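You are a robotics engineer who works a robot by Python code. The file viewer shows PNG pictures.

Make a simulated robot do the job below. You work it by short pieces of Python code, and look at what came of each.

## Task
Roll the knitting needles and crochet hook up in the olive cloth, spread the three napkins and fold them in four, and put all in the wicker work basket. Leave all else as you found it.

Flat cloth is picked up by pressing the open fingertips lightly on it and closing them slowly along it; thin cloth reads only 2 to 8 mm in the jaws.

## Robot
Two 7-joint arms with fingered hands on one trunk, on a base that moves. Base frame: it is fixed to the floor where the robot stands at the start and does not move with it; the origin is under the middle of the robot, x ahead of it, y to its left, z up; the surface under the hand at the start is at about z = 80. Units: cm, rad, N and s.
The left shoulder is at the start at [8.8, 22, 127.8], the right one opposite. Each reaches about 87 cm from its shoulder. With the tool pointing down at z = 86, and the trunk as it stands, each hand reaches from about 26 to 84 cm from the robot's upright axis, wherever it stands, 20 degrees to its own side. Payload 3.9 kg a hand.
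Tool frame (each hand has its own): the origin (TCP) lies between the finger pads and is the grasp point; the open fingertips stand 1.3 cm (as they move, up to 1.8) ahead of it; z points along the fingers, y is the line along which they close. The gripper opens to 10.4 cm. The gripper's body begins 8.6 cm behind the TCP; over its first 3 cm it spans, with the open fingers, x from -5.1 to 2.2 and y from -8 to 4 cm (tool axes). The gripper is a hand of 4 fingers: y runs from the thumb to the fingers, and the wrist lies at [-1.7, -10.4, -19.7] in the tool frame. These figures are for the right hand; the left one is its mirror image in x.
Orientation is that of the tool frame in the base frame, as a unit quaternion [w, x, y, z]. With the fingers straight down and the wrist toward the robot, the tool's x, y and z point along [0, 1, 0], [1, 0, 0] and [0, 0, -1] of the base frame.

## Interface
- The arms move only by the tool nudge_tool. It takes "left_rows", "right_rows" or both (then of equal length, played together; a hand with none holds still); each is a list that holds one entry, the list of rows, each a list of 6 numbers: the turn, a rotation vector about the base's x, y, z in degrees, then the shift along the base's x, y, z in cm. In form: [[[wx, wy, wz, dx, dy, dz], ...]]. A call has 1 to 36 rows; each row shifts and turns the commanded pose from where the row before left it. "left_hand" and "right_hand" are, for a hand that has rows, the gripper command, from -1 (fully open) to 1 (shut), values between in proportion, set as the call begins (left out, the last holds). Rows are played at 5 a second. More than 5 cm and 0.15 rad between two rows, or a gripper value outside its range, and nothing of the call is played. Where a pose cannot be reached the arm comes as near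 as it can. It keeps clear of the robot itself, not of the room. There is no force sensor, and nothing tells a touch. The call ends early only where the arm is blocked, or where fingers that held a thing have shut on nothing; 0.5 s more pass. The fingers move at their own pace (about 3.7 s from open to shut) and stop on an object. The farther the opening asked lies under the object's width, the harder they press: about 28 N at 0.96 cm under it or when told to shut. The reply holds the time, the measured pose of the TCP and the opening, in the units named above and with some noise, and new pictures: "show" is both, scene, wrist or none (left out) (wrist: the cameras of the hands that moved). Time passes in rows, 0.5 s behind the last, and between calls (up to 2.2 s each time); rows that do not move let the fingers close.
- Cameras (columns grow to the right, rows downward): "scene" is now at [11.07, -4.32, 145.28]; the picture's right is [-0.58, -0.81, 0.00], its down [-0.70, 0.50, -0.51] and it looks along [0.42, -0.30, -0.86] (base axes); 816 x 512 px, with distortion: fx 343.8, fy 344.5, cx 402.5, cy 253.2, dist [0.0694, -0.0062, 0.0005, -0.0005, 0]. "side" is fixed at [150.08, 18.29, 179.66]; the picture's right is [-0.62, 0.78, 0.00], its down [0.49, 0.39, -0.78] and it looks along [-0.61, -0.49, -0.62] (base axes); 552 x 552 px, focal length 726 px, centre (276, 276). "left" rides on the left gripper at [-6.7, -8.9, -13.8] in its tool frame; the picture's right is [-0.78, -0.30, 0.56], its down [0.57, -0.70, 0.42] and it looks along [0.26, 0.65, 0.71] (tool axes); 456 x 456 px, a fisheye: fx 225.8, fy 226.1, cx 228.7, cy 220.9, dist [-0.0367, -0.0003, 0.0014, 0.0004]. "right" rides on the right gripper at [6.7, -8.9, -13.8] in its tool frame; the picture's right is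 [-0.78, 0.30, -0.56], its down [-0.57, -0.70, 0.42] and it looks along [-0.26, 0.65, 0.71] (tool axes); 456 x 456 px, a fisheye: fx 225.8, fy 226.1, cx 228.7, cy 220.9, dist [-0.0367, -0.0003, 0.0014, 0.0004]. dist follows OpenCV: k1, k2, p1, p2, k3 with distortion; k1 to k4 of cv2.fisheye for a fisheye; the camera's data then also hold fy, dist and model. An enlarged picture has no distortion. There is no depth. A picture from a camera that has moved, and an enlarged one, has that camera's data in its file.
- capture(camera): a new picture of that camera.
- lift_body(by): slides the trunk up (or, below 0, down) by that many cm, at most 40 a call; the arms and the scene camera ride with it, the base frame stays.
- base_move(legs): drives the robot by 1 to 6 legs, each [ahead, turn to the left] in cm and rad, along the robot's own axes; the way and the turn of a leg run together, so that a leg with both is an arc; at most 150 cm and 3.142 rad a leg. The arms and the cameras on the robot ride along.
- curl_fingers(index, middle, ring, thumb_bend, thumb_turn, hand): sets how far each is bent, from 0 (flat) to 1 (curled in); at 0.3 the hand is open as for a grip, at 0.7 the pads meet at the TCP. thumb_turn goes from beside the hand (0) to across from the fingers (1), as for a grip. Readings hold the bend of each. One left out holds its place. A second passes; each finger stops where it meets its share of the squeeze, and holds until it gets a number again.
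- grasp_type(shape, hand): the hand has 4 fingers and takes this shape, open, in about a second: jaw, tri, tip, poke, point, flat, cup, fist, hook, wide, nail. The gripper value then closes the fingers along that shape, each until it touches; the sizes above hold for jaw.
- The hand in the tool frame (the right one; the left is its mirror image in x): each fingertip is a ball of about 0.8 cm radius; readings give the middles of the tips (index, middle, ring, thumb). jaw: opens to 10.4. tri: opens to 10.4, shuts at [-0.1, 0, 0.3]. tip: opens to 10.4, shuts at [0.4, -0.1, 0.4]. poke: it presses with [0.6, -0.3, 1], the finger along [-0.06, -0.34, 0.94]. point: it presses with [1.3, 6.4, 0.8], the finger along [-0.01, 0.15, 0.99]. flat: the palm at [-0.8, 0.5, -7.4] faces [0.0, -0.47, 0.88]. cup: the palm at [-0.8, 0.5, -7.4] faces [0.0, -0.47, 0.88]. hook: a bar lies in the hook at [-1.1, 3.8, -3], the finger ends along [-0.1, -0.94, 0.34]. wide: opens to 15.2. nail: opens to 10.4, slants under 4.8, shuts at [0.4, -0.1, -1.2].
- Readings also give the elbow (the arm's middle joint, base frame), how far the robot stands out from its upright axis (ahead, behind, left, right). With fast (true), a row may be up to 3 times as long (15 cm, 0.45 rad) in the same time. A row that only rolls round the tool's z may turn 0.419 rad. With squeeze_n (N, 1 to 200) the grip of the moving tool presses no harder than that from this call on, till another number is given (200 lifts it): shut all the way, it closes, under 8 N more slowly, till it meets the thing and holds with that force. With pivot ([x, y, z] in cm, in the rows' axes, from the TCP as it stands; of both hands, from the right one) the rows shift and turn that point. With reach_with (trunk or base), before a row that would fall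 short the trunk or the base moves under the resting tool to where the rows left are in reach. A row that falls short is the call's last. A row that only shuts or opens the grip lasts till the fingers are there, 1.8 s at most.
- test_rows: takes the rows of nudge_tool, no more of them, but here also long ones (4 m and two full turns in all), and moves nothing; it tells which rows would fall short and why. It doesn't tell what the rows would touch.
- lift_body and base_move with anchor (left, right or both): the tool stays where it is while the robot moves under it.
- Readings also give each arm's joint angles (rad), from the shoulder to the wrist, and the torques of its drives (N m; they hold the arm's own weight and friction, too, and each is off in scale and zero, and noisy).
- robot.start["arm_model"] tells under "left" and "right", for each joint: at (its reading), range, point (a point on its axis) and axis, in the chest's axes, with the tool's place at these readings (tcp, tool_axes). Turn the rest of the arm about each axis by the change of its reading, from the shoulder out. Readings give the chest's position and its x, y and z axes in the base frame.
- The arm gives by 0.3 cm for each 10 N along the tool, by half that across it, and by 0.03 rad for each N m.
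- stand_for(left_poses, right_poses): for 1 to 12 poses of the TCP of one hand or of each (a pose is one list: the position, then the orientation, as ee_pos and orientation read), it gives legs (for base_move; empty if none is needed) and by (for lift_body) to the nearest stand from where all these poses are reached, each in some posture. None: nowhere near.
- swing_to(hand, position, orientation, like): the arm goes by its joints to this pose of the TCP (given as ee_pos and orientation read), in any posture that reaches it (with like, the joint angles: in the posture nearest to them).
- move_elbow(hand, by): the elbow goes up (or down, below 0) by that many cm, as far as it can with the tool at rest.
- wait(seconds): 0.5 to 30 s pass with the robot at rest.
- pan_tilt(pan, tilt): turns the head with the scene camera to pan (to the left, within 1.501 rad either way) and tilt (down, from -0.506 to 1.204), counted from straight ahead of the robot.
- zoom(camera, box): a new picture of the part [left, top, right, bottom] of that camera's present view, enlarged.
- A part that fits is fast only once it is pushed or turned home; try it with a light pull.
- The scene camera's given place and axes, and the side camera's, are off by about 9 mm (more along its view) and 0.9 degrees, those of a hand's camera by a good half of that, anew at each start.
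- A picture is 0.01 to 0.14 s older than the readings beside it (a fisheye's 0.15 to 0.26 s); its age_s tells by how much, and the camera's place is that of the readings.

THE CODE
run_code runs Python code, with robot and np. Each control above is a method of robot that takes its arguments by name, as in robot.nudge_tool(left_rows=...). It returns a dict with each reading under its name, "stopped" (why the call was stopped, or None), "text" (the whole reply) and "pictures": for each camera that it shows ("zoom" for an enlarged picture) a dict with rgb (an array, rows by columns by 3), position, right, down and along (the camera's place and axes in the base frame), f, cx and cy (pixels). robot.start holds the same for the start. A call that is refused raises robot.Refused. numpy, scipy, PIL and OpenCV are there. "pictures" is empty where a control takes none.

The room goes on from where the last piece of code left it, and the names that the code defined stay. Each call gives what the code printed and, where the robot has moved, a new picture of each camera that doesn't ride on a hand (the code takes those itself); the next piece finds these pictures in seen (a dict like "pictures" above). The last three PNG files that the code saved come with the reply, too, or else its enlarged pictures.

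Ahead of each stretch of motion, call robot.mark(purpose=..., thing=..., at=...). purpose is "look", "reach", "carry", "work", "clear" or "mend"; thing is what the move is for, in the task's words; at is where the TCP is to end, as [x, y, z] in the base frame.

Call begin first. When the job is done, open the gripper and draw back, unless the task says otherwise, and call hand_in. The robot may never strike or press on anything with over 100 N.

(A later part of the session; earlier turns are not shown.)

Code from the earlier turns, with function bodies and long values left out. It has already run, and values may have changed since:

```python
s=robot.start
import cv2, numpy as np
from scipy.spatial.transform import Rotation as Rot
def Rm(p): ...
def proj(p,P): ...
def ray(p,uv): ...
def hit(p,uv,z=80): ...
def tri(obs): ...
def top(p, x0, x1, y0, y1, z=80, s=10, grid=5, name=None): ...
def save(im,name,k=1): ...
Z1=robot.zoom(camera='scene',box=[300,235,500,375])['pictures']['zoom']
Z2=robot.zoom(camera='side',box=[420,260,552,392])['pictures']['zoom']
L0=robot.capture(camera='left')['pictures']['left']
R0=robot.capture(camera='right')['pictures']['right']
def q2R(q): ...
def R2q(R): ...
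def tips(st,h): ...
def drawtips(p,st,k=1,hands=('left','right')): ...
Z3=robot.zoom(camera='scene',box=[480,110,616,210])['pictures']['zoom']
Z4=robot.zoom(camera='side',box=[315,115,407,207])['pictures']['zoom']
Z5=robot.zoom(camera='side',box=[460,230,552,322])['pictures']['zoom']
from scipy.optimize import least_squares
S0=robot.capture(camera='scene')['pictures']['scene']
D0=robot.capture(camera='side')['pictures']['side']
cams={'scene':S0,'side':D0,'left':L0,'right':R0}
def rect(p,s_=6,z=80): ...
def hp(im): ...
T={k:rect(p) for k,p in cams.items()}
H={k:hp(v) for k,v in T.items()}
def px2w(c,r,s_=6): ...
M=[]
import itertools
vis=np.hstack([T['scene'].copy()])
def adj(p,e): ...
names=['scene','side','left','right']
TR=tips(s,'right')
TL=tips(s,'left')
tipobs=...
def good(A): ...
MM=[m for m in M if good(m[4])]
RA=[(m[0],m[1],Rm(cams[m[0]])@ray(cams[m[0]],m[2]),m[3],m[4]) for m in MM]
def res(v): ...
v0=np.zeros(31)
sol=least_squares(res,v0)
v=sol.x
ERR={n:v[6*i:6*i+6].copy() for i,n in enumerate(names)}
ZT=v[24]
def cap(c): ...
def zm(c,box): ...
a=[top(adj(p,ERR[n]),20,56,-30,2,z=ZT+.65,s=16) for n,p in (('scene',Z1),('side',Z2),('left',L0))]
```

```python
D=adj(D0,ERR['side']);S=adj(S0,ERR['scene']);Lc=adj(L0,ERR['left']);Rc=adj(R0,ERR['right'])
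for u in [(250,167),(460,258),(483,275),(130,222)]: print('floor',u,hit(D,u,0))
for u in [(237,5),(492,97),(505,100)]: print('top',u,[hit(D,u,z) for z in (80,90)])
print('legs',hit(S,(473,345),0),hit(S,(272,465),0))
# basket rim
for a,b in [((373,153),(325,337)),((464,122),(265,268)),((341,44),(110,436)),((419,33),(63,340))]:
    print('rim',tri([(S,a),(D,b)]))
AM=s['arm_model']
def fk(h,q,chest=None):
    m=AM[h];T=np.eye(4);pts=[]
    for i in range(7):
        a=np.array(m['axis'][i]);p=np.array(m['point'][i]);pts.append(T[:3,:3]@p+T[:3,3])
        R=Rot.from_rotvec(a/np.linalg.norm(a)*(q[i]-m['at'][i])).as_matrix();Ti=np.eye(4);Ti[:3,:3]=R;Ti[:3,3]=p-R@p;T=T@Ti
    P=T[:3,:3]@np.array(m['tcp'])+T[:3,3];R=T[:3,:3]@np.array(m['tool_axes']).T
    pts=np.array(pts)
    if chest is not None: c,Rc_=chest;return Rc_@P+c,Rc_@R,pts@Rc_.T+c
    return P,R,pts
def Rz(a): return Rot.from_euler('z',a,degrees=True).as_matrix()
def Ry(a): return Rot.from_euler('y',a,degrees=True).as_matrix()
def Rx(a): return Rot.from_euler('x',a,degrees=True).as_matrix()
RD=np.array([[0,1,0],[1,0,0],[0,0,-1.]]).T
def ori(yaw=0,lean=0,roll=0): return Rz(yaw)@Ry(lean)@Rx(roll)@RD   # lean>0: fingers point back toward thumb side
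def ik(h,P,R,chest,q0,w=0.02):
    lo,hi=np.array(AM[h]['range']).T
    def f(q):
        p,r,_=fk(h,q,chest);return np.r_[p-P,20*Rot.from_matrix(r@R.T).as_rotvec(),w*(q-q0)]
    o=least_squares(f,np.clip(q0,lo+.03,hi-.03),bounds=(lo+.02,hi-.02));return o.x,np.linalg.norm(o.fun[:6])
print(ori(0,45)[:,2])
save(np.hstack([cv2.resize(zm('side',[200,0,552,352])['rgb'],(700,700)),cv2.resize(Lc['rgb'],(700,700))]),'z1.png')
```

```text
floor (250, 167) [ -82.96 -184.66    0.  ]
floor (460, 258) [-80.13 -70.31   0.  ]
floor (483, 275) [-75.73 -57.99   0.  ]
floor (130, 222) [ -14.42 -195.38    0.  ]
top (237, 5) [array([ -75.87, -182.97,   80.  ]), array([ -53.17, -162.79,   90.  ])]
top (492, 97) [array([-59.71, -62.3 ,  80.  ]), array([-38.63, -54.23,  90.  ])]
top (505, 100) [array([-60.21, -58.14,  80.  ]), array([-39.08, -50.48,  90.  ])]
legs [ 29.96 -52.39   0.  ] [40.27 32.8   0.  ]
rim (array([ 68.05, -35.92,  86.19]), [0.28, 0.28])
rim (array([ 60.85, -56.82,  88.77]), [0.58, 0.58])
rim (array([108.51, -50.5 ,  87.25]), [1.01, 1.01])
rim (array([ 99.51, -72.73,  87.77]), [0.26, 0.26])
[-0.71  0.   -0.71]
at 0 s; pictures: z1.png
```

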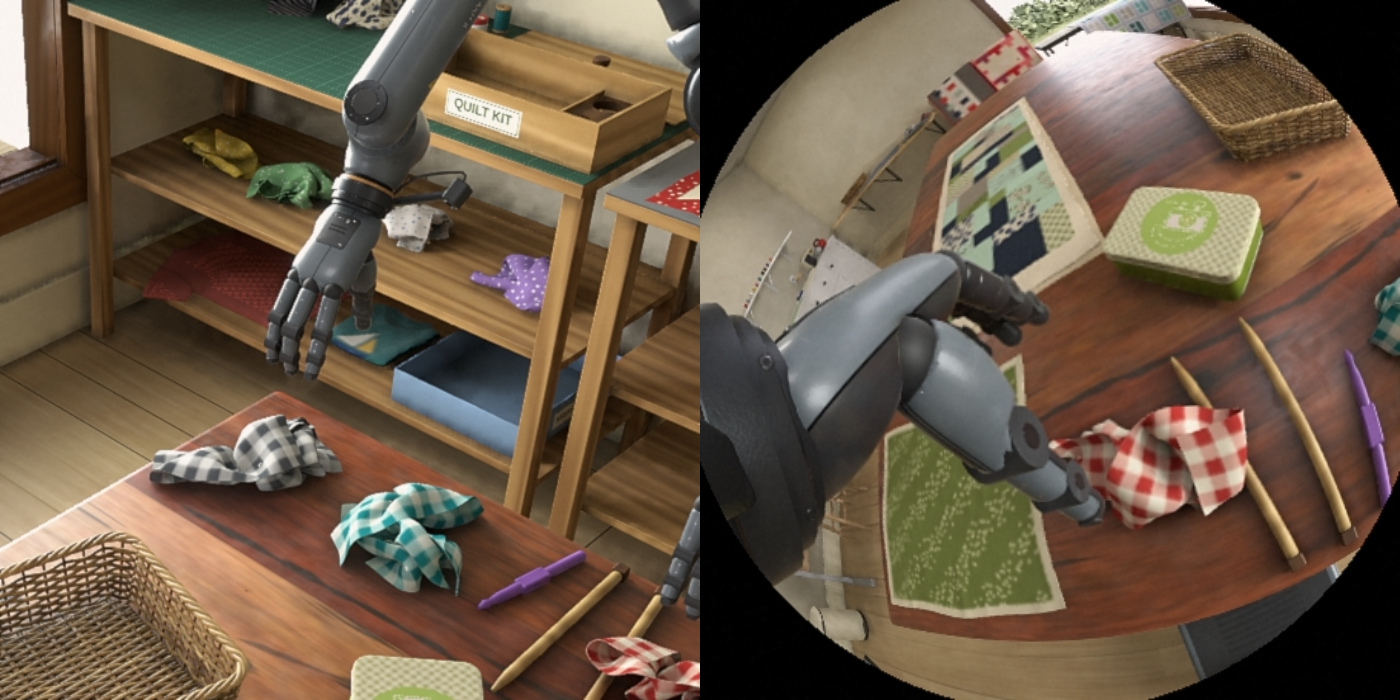

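```python
from scipy.spatial.transform import Slerp
ST=dict(s)
def pose(h,st=None):
    st=st or ST;return np.array(st[h+'_ee_pos'],float),q2R(st[h+'_orientation'])
CMD={h:pose(h) for h in('left','right')}
def upd(r):
    for k,v in r.items():
        if k not in('pictures','text'): ST[k]=v
    return r
def sync(*hs):
    for h in hs or('left','right'): CMD[h]=pose(h)
def ang(A,B): return np.degrees(np.linalg.norm(Rot.from_matrix(A@B.T).as_rotvec()))
def plan(W,v=4.,w=7.5,sm=1.5,start=None):
    # W: hand -> list of (P,R) ; v cm/row (scalar or per segment), w deg/row
    start=start or CMD
    n=len(next(iter(W.values())));vs=np.broadcast_to(v,(n,));ws=np.broadcast_to(w,(n,))
    K={}
    for h in W:
        K[h]=[start[h]]
        for p in W[h]:
            if p is None: p=K[h][-1]
            K[h].append((np.array(p[0],float),K[h][-1][1] if p[1] is None else p[1]))
    dt=[max(1e-3,*[max(np.linalg.norm(K[h][i+1][0]-K[h][i][0])/vs[i],ang(K[h][i+1][1],K[h][i][1])/ws[i]) for h in W]) for i in range(n)]
    t=np.r_[0,np.cumsum(dt)];N=int(np.ceil(t[-1]+sm-1e-6));t=t*(N-sm)/t[-1]
    out={}
    for h in W:
        Ps=np.array([k[0] for k in K[h]]);sl=Slerp(t,Rot.from_matrix([k[1] for k in K[h]]))
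        prev=K[h][0];rows=[]
        for j in range(1,N+1):
            tt=np.clip(np.linspace(j-sm,j,15),0,t[-1])
            P=np.array([np.interp(tt,t,Ps[:,a]).mean() for a in range(3)]);R=sl(tt).mean().as_matrix()
            rows.append([float(x) for x in np.r_[np.degrees(Rot.from_matrix(R@prev[1].T).as_rotvec()),P-prev[0]]]);prev=(P,R)
        out[h]=rows
    return out,{h:K[h][-1] for h in W}
def gv(o): return float(np.clip(1-o/5.2,-1,1))
def rep(hs=('left','right')):
    for h in hs:
        P,R=pose(h);print(h,P,'err',P-CMD[h][0],round(ang(R,CMD[h][1]),1),'gap',ST[h+'_finger_gap'],'lowtip',round(tips(ST,h)[:,2].min()-.8,2),'q',np.array(ST[h+'_joint angles']),'elb',np.array(ST[h+'_elbow']))
def test(left=None,right=None,v=4.,w=7.5,sm=1.5,start=None):
    W={h:x for h,x in(('left',left),('right',right)) if x};rows,_=plan(W,v,w,sm,start)
    r=robot.test_rows(**{h+'_rows':[rows[h]] for h in rows});print(len(next(iter(rows.values()))),r['text'][:900])
def go(left=None,right=None,lo=None,ro=None,v=4.,w=7.5,sm=1.5,quiet=False,pre=0,post=0,**kw):
    W={h:x for h,x in(('left',left),('right',right)) if x};rows,end=plan(W,v,w,sm)
    rows={h:[[0.]*6]*pre+x+[[0.]*6]*post for h,x in rows.items()}
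    N=len(next(iter(rows.values())))
    for i in range(0,N,36):
        a={h+'_rows':[rows[h][i:i+36]] for h in rows}
        if i==0:
            if lo is not None:a['left_hand']=gv(lo)
            if ro is not None:a['right_hand']=gv(ro)
        r=upd(robot.nudge_tool(**a,**kw))
        if r['stopped']:
            print('STOPPED',r['stopped'],r['text'][:500]);sync(*W);rep(tuple(W));raise RuntimeError('stopped')
    CMD.update(end)
    if not quiet: rep(tuple(W))
    return r
def grip(lo=None,ro=None,n=1,**kw):
    a={}
    if lo is not None:a.update(left_rows=[[[0.]*6]*n],left_hand=gv(lo))
    if ro is not None:a.update(right_rows=[[[0.]*6]*n],right_hand=gv(ro))
    r=upd(robot.nudge_tool(**a,**kw))
    if r['stopped']:print('STOPPED',r['stopped'])
    rep([h for h,o in(('left',lo),('right',ro)) if o is not None]);return r
def mark(p,t,at): robot.mark(purpose=p,thing=t,at=[float(x) for x in at])
G=np.array([37.7,-17.85,81.9])
test(left=[(G+[0,0,5],ori(-95)),(G,None)])
mark('reach','knitting needle',G)
r=go(left=[(G+[0,0,5],ori(-95))],lo=3.2,w=7)
print(r['text'])
p=cap('left');save(np.hstack([drawtips(p,ST,1.5),cv2.resize(top(p,20,56,-36,0,z=ZT+.65,s=19),(684,684))]),'h.png')
```

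```text
16 every row is in reach
left fingertips at the last pose, as now bent (base frame): [[35.9, -23.7, 81.6], [38.2, -24.0, 81.5], [40.6, -24.2, 81.9], [38.2, -11.9, 81.8]]
left [ 37.76 -17.94  86.91] err [ 0.06 -0.09  0.01] 0.3 gap 3.21 lowtip 85.66 q [ 1.47  0.38 -1.89  1.8   1.09 -0.35  0.33] elb [ 37.89  22.49 124.7 ]
time_s: 3.6
left_ee_pos: [37.76, -17.94, 86.91]
left_orientation: [0.002, 0.999, -0.044, 0.002]
left_finger_gap: 3.21
left_shape: jaw
left_bend: [0.58, 0.58, 0.58, 0.57, 1.0]
left_fingertips: [[-0.88, 2.45, 0.46], [1.04, 2.42, 0.42], [3.16, 2.42, -0.09], [0.01, -2.54, 0.24]]
left_joint angles: [1.473, 0.384, -1.888, 1.805, 1.086, -0.351, 0.332]
left_joint torques: [20.97, 3.6, 11.64, -0.32, -0.64, 0.44, 0.14]
left_elbow: [37.89, 22.49, 124.7]
right_ee_pos: [34.85, -49.83, 100.74]
right_orientation: [0.002, 0.708, 0.707, 0.003]
right_finger_gap: 10.38
right_shape: jaw
right_bend: [0.3, 0.3, 0.3, 0.3, 0.98]
right_fingertips: [[1.18, 5.9, 0.26], [-1.14, 6.03, 0.37], [-3.55, 5.87, 0.02], [0.02, -6.02, 0.14]]
right_joint angles: [0.112, 2.506, -0.909, 2.129, -2.702, -0.209, -1.452]
right_joint torques: [5.05, 11.57, 3.09, -3.71, 0.12, 0.01, -0.16]
right_elbow: [7.3, -41.3, 148.71]
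left joints allow a turn about the tool's z of: [0.0, -2.269]
trunk travel left (down, up): [-72.0, 22.0]
robot x, y, heading: [0.25, -0.47, 0.006]
stands out: [44.0, 24.0, 30.0, 56.0]
chest position: [0.03, -0.03, 126.66]
chest axes: [[1.0, -0.0001, -0.0001], [0.0001, 1.0, 0.0004], [0.0001, -0.0004, 1.0]]
head pan, tilt: [-0.618, 1.031]
at 4 s; pictures: scene, side, h.png
```

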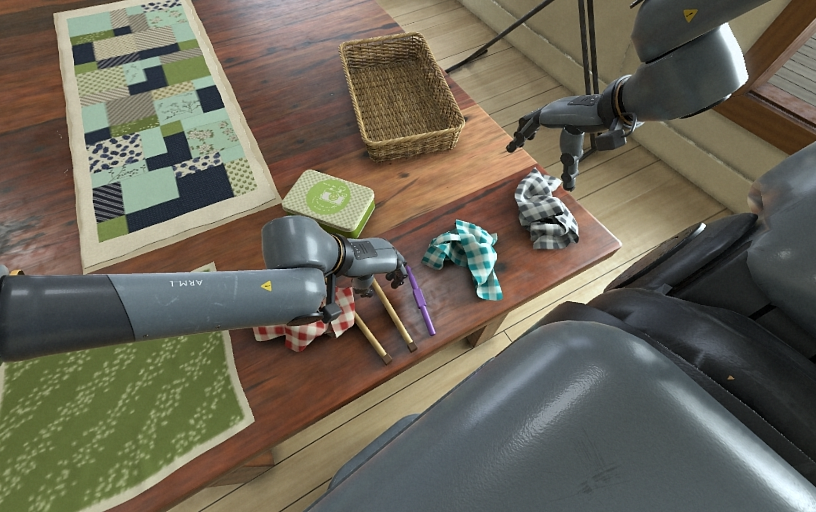

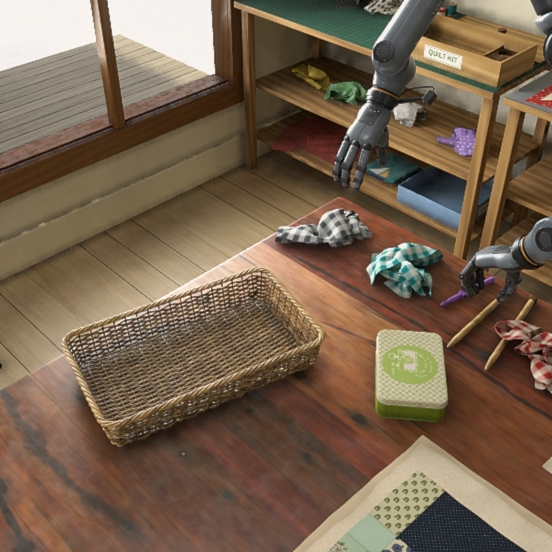

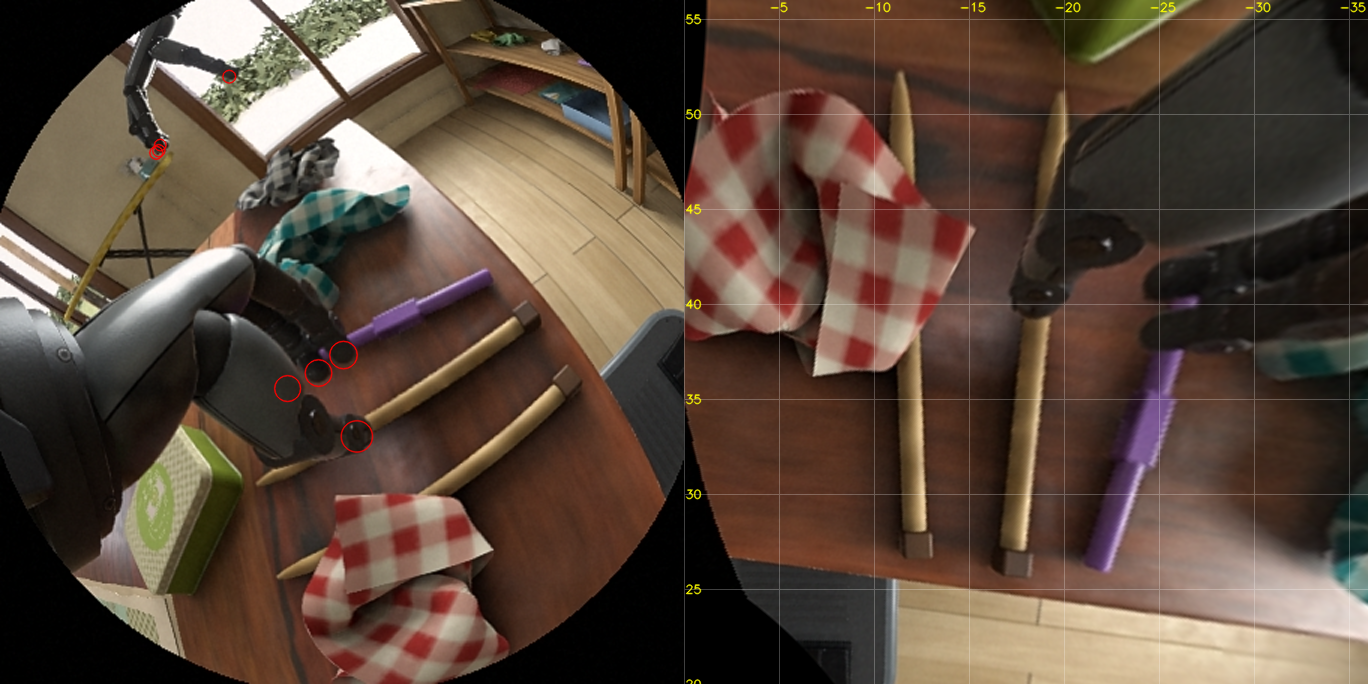

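```python
def jac(h,q):
    P,R,_=fk(h,q);J=np.zeros((6,7))
    for i in range(7):
        d=np.array(q,float);d[i]+=1e-4;P2,R2,_=fk(h,d);J[:3,i]=(P2-P)/1e-4/100;J[3:,i]=Rot.from_matrix(R2@R.T).as_rotvec()/1e-4
    return J
G=np.array([37.7,-18.3,81.75])
t0=np.array(ST['left_joint torques'])
go(left=[(G+[0,0,2],ori(-94.7,0,-4)),(G,None)],v=[2,1])
print(t0,np.array(ST['left_joint torques']),ST['left_fingertips'])
z=zm('side',[450,255,542,347])
grip(lo=0,squeeze_n=8)
print(ST['left_fingertips'],ST['left_bend'],ST['left_joint torques'])
z2=zm('side',[450,255,542,347])
save(np.hstack([drawtips(z,ST,1,()),drawtips(z2,ST),cv2.resize(cap('left')['rgb'][150:380,130:360],(552,552))]),'h.png')
```

```text
left [ 37.78 -18.39  81.8 ] err [ 0.08 -0.09  0.05] 0.3 gap 3.18 lowtip 80.48 q [ 1.48  0.25 -1.99  1.63  1.35 -0.22  0.16] elb [ 37.51  18.91 123.5 ]
[20.97  3.6  11.64 -0.32 -0.64  0.44  0.14] [20.11  3.83 10.7  -0.96 -0.57  0.44  0.14] [[-0.88, 2.45, 0.46], [1.09, 2.32, 0.45], [3.16, 2.42, -0.09], [0.01, -2.54, 0.24]]
left [ 37.76 -18.28  81.85] err [0.06 0.02 0.1 ] 0.3 gap 0.51 lowtip 80.58 q [ 1.48  0.25 -1.99  1.63  1.34 -0.22  0.16] elb [ 37.58  19.   123.6 ]
[[-0.71, 0.92, 0.38], [1.08, 0.9, 0.4], [3.03, 0.81, 0.16], [-0.04, -1.4, 0.31]] [0.7, 0.69, 0.7, 0.66, 1.0] [20.44, 3.11, 9.5, -0.86, -0.29, 0.39, 0.08]
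at 7 s; pictures: scene, side, h.png
```

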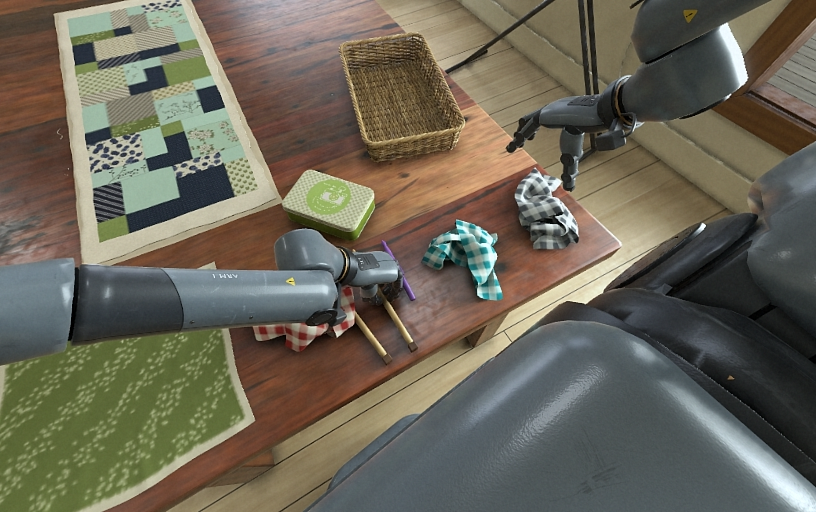

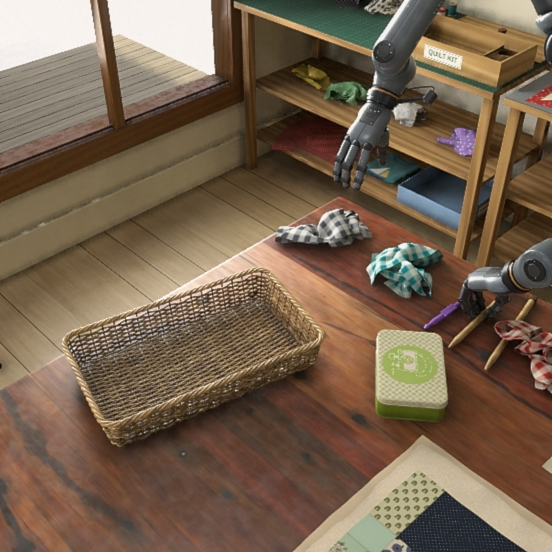

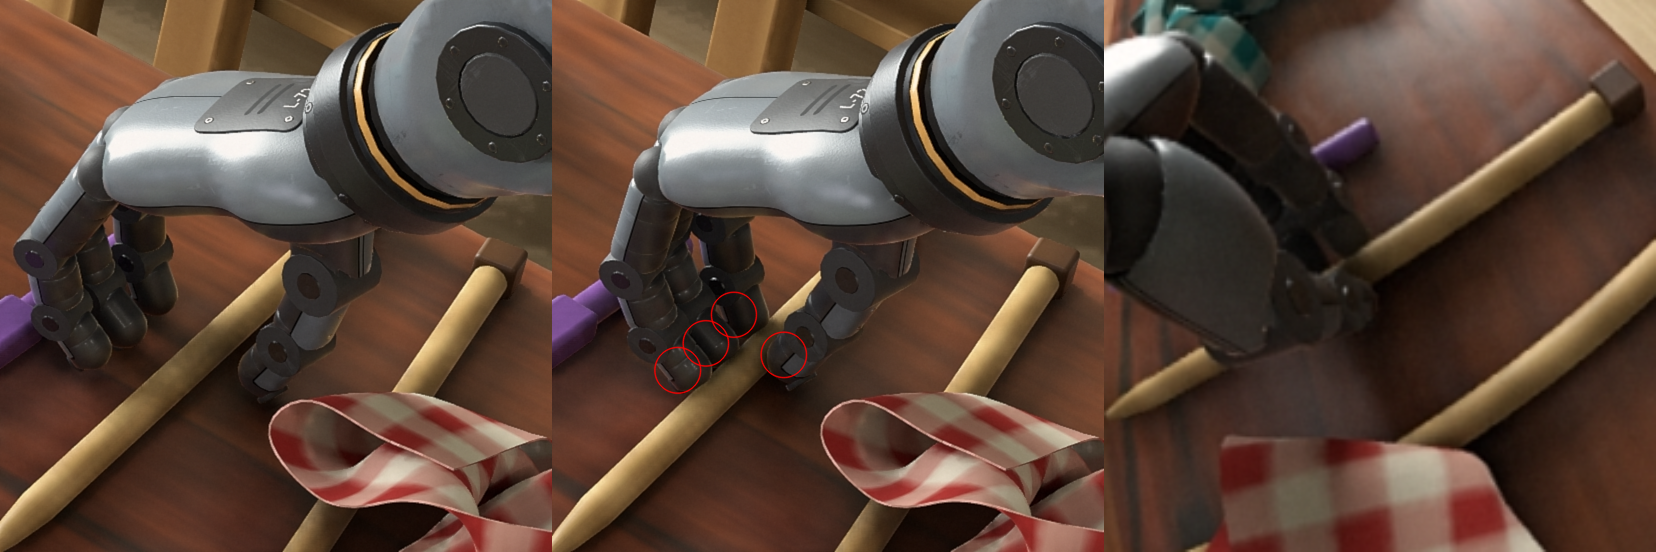

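```python
a=zm('scene',[330,215,466,325]);b=zm('side',[410,260,502,352])
save(np.hstack([top(a,22,60,-35,-5,z=ZT+.6,s=16),top(b,22,60,-35,-5,z=ZT+.6,s=16)]),'t1.png')
save(a['rgb'],'z1.png');save(b['rgb'],'z2.png')
```

```text
at 7 s; pictures: t1.png, z1.png, z2.png
```

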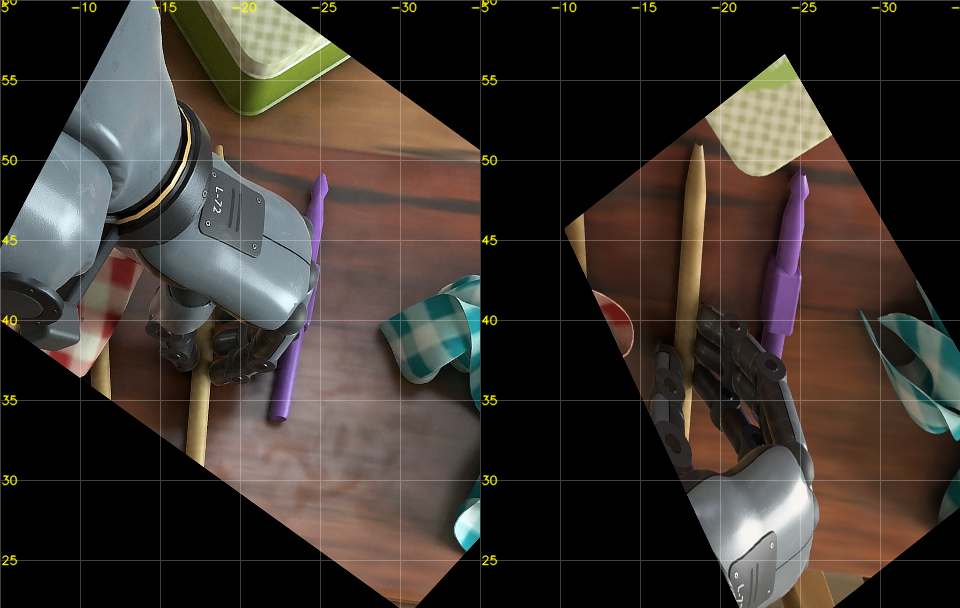

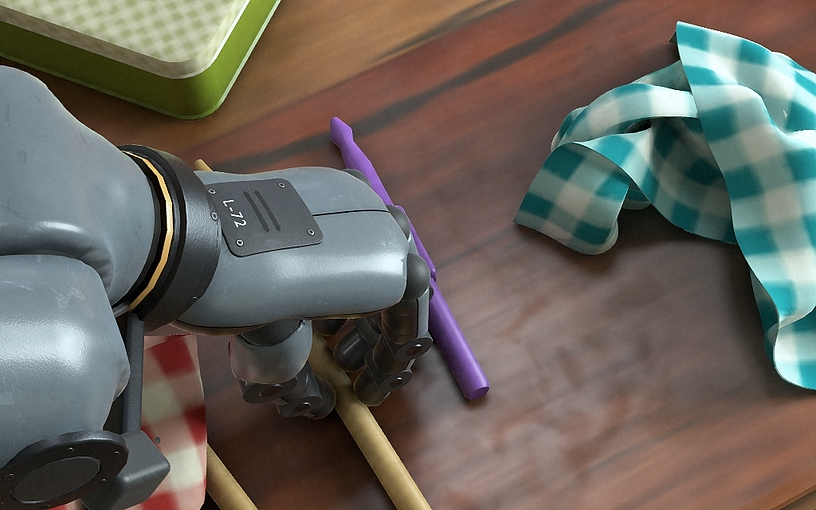

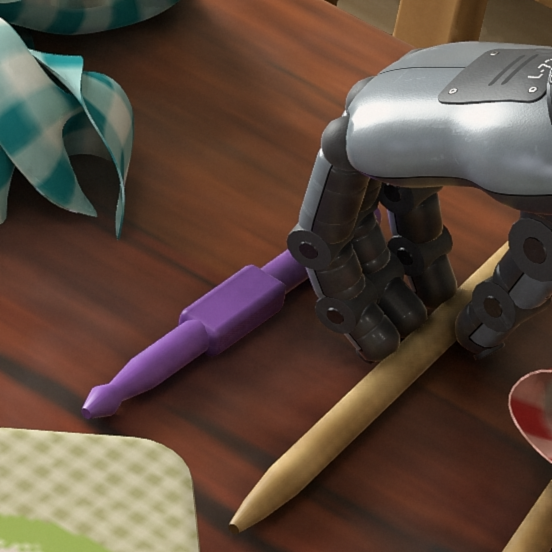

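```python
mark('carry','knitting needle',[44,28.5,82])
go(left=[(G+[0,0,2.4],None),(G+[0,0,7],None)],v=[.8,2])
print(ST['left_fingertips'],ST['left_joint torques'])
z2=zm('side',[450,235,552,337]);p=cap('left')
save(np.hstack([z2['rgb'],cv2.resize(p['rgb'],(552,552))]),'h.png')
```

```text
STOPPED stopped in row 7 (left hand): the held thing left the tool; the commanded pose is now the measured one time_s: 8.8
left_ee_pos: [37.71, -18.34, 88.13]
left_orientation: [0.0, 0.999, -0.043, -0.034]
left_finger_gap: 0.0
left_shape: jaw
left_bend: [0.7, 0.71, 0.71, 0.7, 1.0]
left_fingertips: [[-0.71, 0.42, 0.31], [1.04, 0.37, 0.39], [2.99, 0.46, 0.09], [-0.04, -0.57, 0.36]]
left_joint angles: [1.592, 0.349, -1.916, 1.784, 1.4, -0.283, 0.183]
left_joint torques: [21.86, 4.21, 11.84, -1.22, -0.51, 0.52, 0.07]
left_elbow: [38.09, 20.51, 127.89]
right_ee_pos: [34.84, -49.81, 100.75]
right_orientation: 
left [ 37.71 -18.34  88.13] err [0. 0. 0.] 0.0 gap 0.0 lowtip 86.87 q [ 1.59  0.35 -1.92  1.78  1.4  -0.28  0.18] elb [ 38.09  20.51 127.89]
Traceback (most recent call last):
  File "code11", line 3, in <module>
    go(left=[(G+[0,0,2.4],None),(G+[0,0,7],None)],v=[.8,2])
    ~~^^^^^^^^^^^^^^^^^^^^^^^^^^^^^^^^^^^^^^^^^^^^^^^^^^^^^
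  File "code8", line 54, in go
    print('STOPPED',r['stopped'],r['text'][:500]);sync(*W);rep(tuple(W));raise RuntimeError('stopped')
                                                                         ^^^^^^^^^^^^^^^^^^^^^^^^^^^^^
RuntimeError: stopped
at 9 s; pictures: scene, side
```

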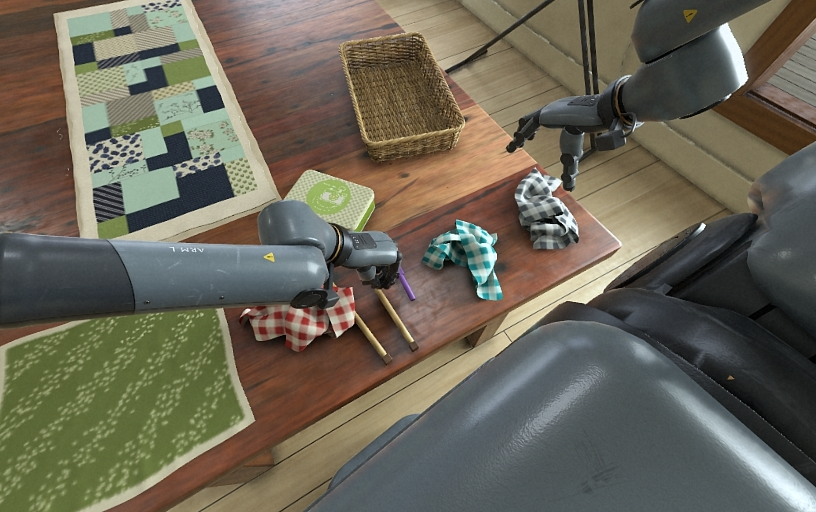

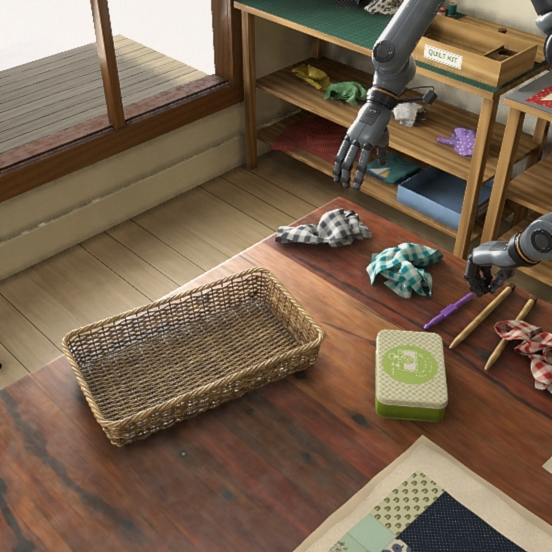

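```python
p=cap('left');b=zm('side',[430,245,522,337]);a=zm('scene',[330,235,466,365])
save(np.hstack([drawtips(b,ST),cv2.resize(drawtips(a,ST),None,fx=552/a['rgb'].shape[0],fy=552/a['rgb'].shape[0])]),'z1.png')
save(np.hstack([top(q,22,54,-28,-6,z=ZT+.65,s=20) for q in (p,a,zm('side',[430,255,552,377]))]),'t1.png')
save(drawtips(p,ST,2),'h.png')
```

```text
at 9 s; pictures: z1.png, t1.png, h.png
```

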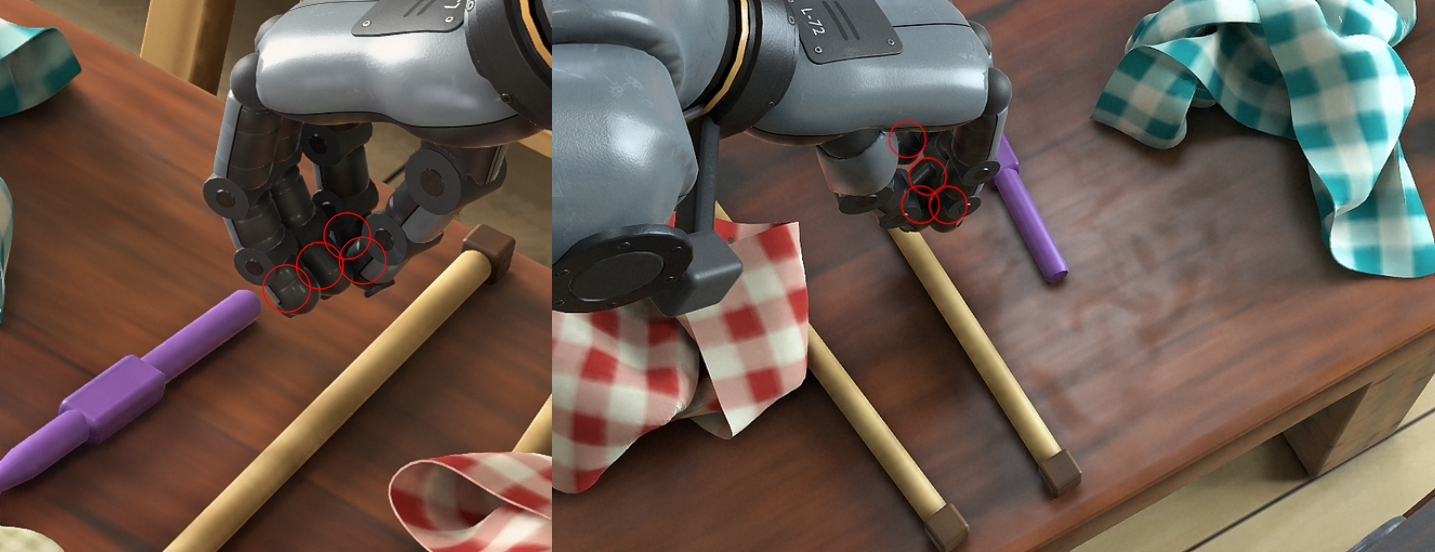

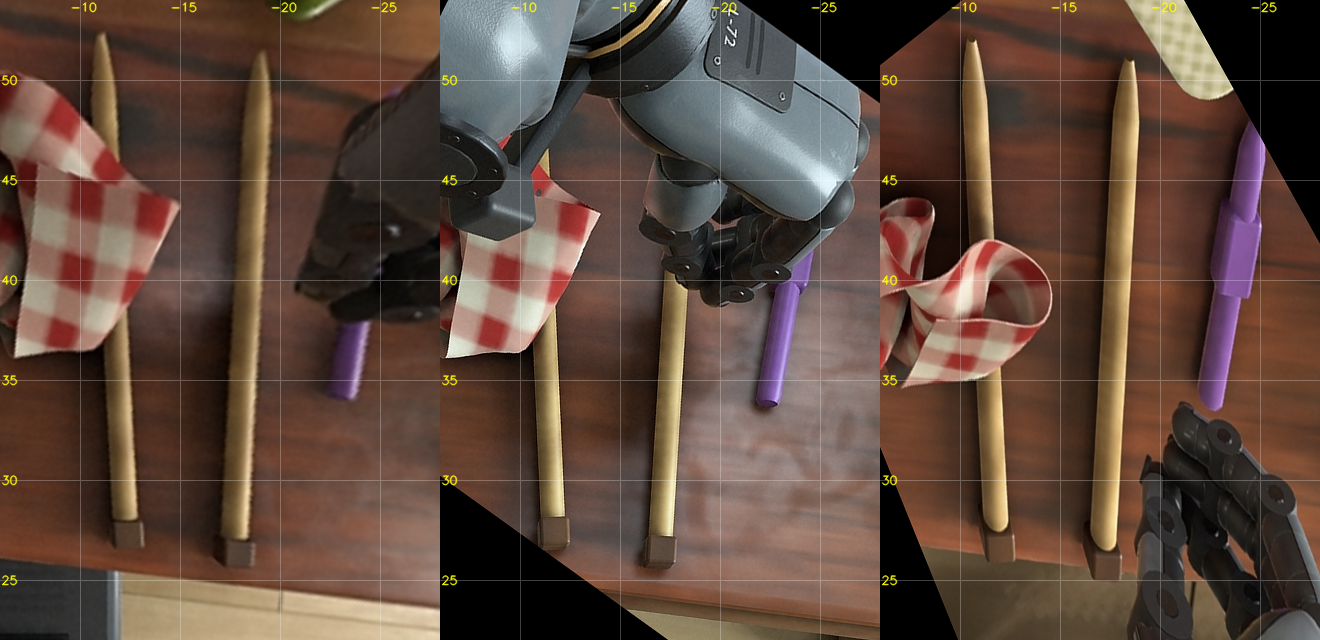

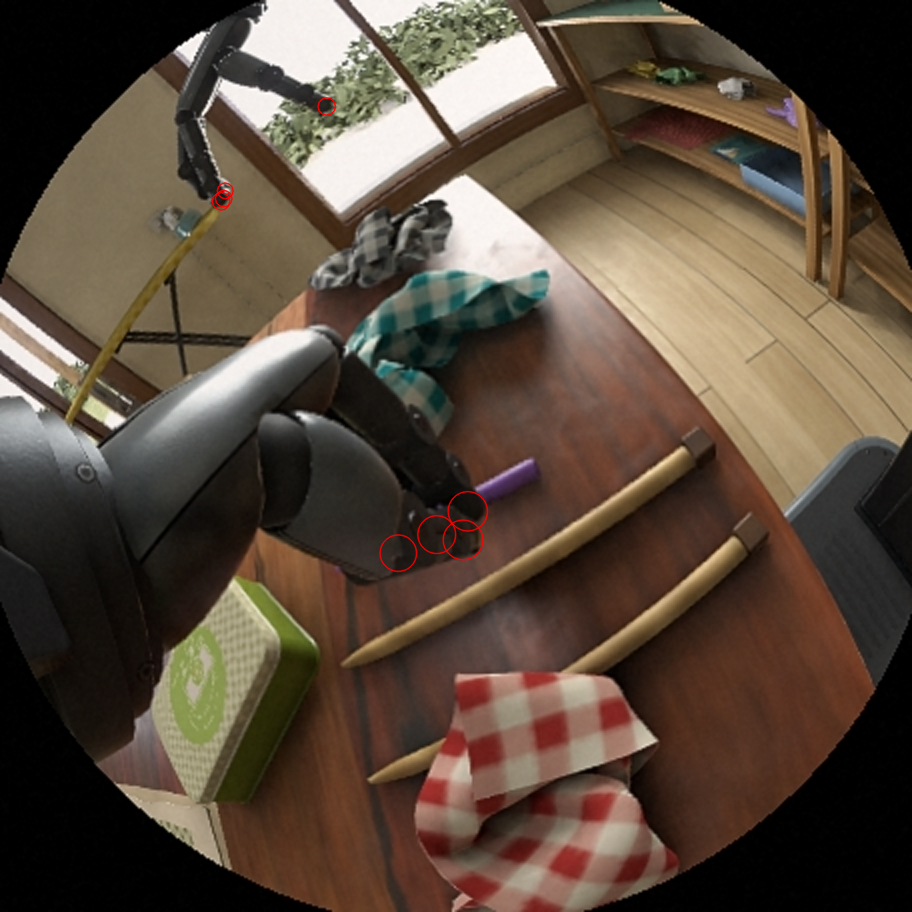

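```python
mark('mend','knitting needle',[38,-18.2,81.2])
upd(robot.grasp_type(shape='nail',hand='left'));print(ST['left_fingertips'],ST['left_finger_gap'])
G=np.array([38.1,-18.2,84.5])
go(left=[(G,ori(-93.3))],lo=2.4,v=.5,w=1,squeeze_n=5,post=5)
print(ST['left_fingertips'],ST['left_finger_gap'],ST['left_joint torques'])
p=cap('left');b=zm('side',[440,255,532,347])
save(np.hstack([drawtips(b,ST),drawtips(p,ST,3)[450:1002,400:952]]),'z1.png')
```

```text
[[-1.18, 5.4, 0.39], [1.07, -0.52, -4.31], [3.05, -0.81, -5.18], [-0.02, -5.81, 0.19]] 10.02
left [ 38.13 -18.21  84.54] err [ 0.03 -0.01  0.04] 0.3 gap 2.46 lowtip 84.91 q [ 1.42  0.34 -1.91  1.73  1.04 -0.34  0.37] elb [ 37.6   21.79 122.92]
[[-0.94, 1.94, -1.17], [1.12, -0.27, -4.52], [2.98, -0.65, -5.44], [-0.06, -2.08, -1.34]] 2.46 [21.11, 3.46, 11.59, -0.16, -0.62, 0.47, 0.1]
at 13 s; pictures: scene, side, z1.png
```

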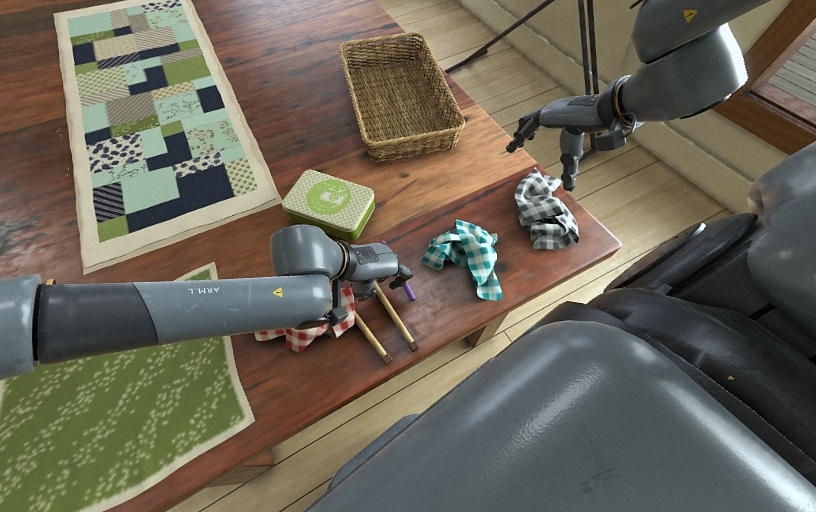

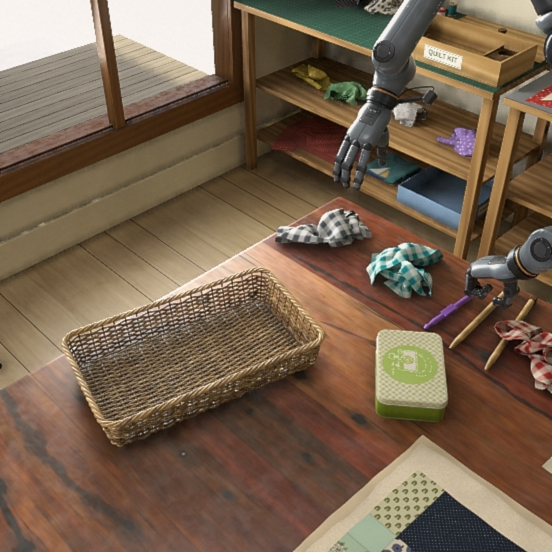

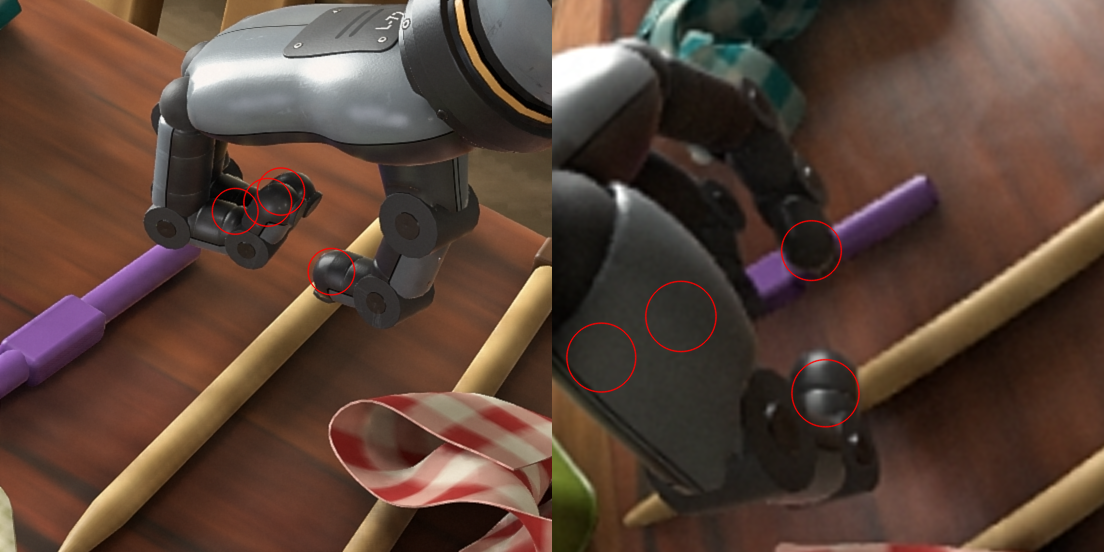

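```python
G=np.array([38.1,-18.2,80.3])
go(left=[(G+[0,0,1],None),(G,None)],v=[1.5,.5])
print(ST['left_fingertips'],ST['left_finger_gap'],ST['left_joint torques'])
p=cap('left');b=zm('side',[440,265,532,357])
save(np.hstack([b['rgb'],cv2.resize(p['rgb'],None,fx=3,fy=3)[450:1002,400:952]]),'z1.png')
```

```text
left [ 38.1  -18.18  80.28] err [ 0.    0.02 -0.02] 0.3 gap 2.46 lowtip 80.65 q [ 1.33  0.28 -1.94  1.62  1.   -0.3   0.34] elb [ 36.79  20.99 119.71]
[[-0.94, 1.94, -1.17], [1.12, -0.27, -4.52], [2.98, -0.65, -5.44], [-0.06, -2.08, -1.34]] 2.46 [19.79, 1.49, 11.27, 0.0, -0.7, 0.52, 0.08]
at 14 s; pictures: scene, side, z1.png
```

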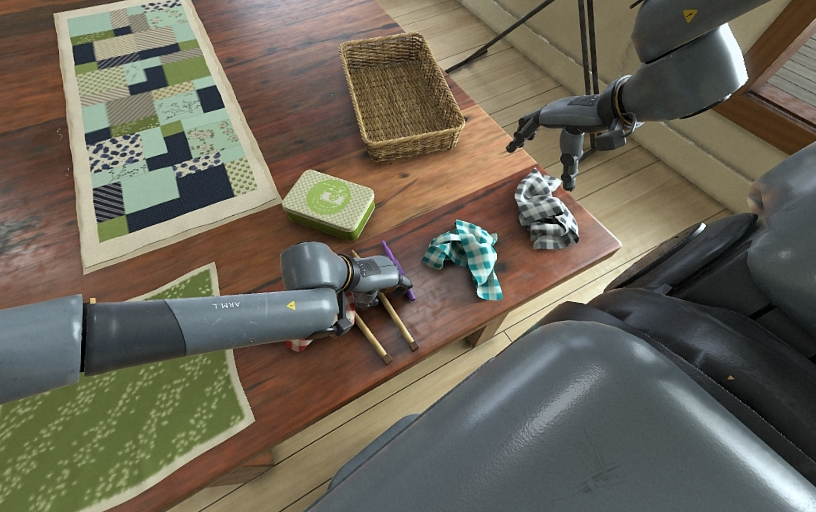

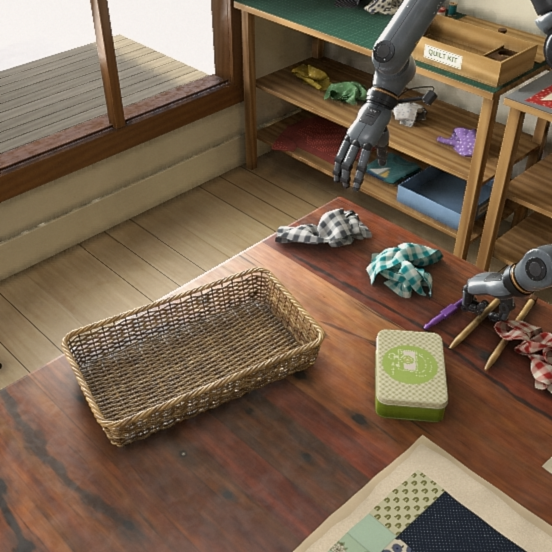

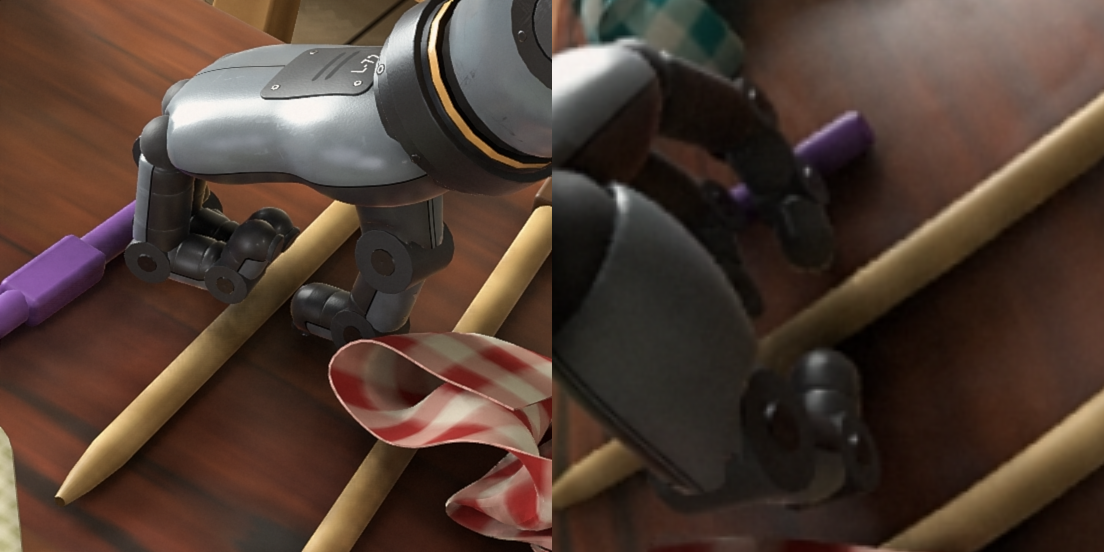

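```python
G=np.array([38.1,-18.2,79.9])
go(left=[(G,None)],v=.4,sm=.5)
print(ST['left_fingertips'],ST['left_finger_gap'],ST['left_joint torques'])
print(jac('left',ST['left_joint angles'])[2])
```

```text
left [ 38.12 -18.25  79.96] err [ 0.02 -0.05  0.06] 0.3 gap 2.46 lowtip 80.33 q [ 1.33  0.28 -1.94  1.61  1.   -0.3   0.33] elb [ 36.7   20.91 119.5 ]
[[-0.94, 1.94, -1.17], [1.12, -0.27, -4.52], [2.98, -0.65, -5.44], [-0.06, -2.08, -1.34]] 2.46 [20.21, 1.2, 10.44, -0.08, -0.39, 0.42, 0.03]
[ 0.3  -0.01  0.4   0.08 -0.04  0.1   0.01]
at 15 s; pictures: scene, side
```

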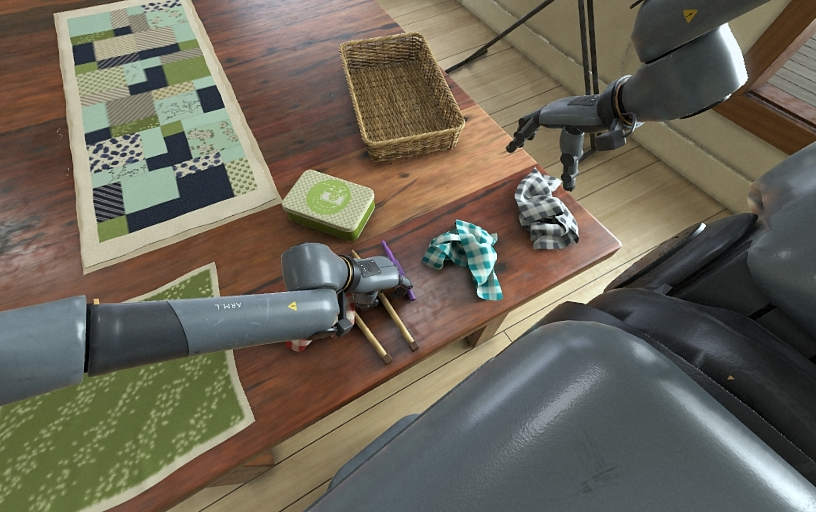

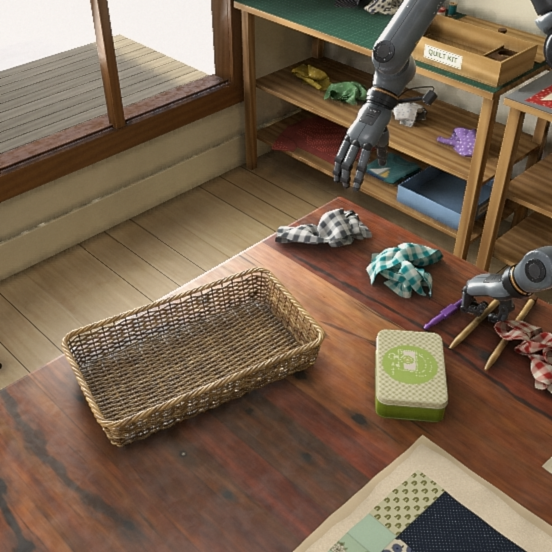

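```python
G=np.array([38.1,-18.2,79.8])
go(left=[(G,None)],lo=0,squeeze_n=5,sm=.5,post=6)
print(ST['left_fingertips'],ST['left_finger_gap'],ST['left_joint torques'])
b0=zm('side',[440,265,532,357])
mark('carry','knitting needle',[44,28.5,81])
try: go(left=[(G+[0,0,2.4],None),(G+[0,0,6],None)],v=[.8,1.6])
finally:
    print(ST['left_fingertips'],ST['left_joint torques'])
    z2=zm('side',[440,235,552,347]);p=cap('left')
    save(np.hstack([b0['rgb'],z2['rgb'],cv2.resize(p['rgb'],(552,552))]),'h.png')
```

```text
left [ 38.04 -18.18  79.9 ] err [-0.06  0.02  0.1 ] 0.3 gap 0.93 lowtip 80.23 q [ 1.32  0.28 -1.94  1.61  0.99 -0.3   0.34] elb [ 36.71  20.99 119.41]
[[-0.73, 0.91, -1.13], [1.13, -0.26, -5.33], [3.0, -0.64, -6.14], [0.01, -1.48, -1.43]] 0.93 [18.92, 1.27, 9.72, -0.41, -0.5, 0.27, 0.05]
left [ 38.14 -18.16  85.8 ] err [0.04 0.04 0.  ] 0.3 gap 0.84 lowtip 86.13 q [ 1.45  0.36 -1.9   1.76  1.05 -0.35  0.38] elb [ 37.81  22.02 123.88]
[[-0.73, 0.91, -1.13], [1.07, -0.29, -5.45], [2.98, -0.58, -6.22], [-0.05, -1.46, -1.46]] [21.43, 2.53, 11.92, 0.01, -0.54, 0.48, 0.06]
at 19 s; pictures: scene, side, h.png
```

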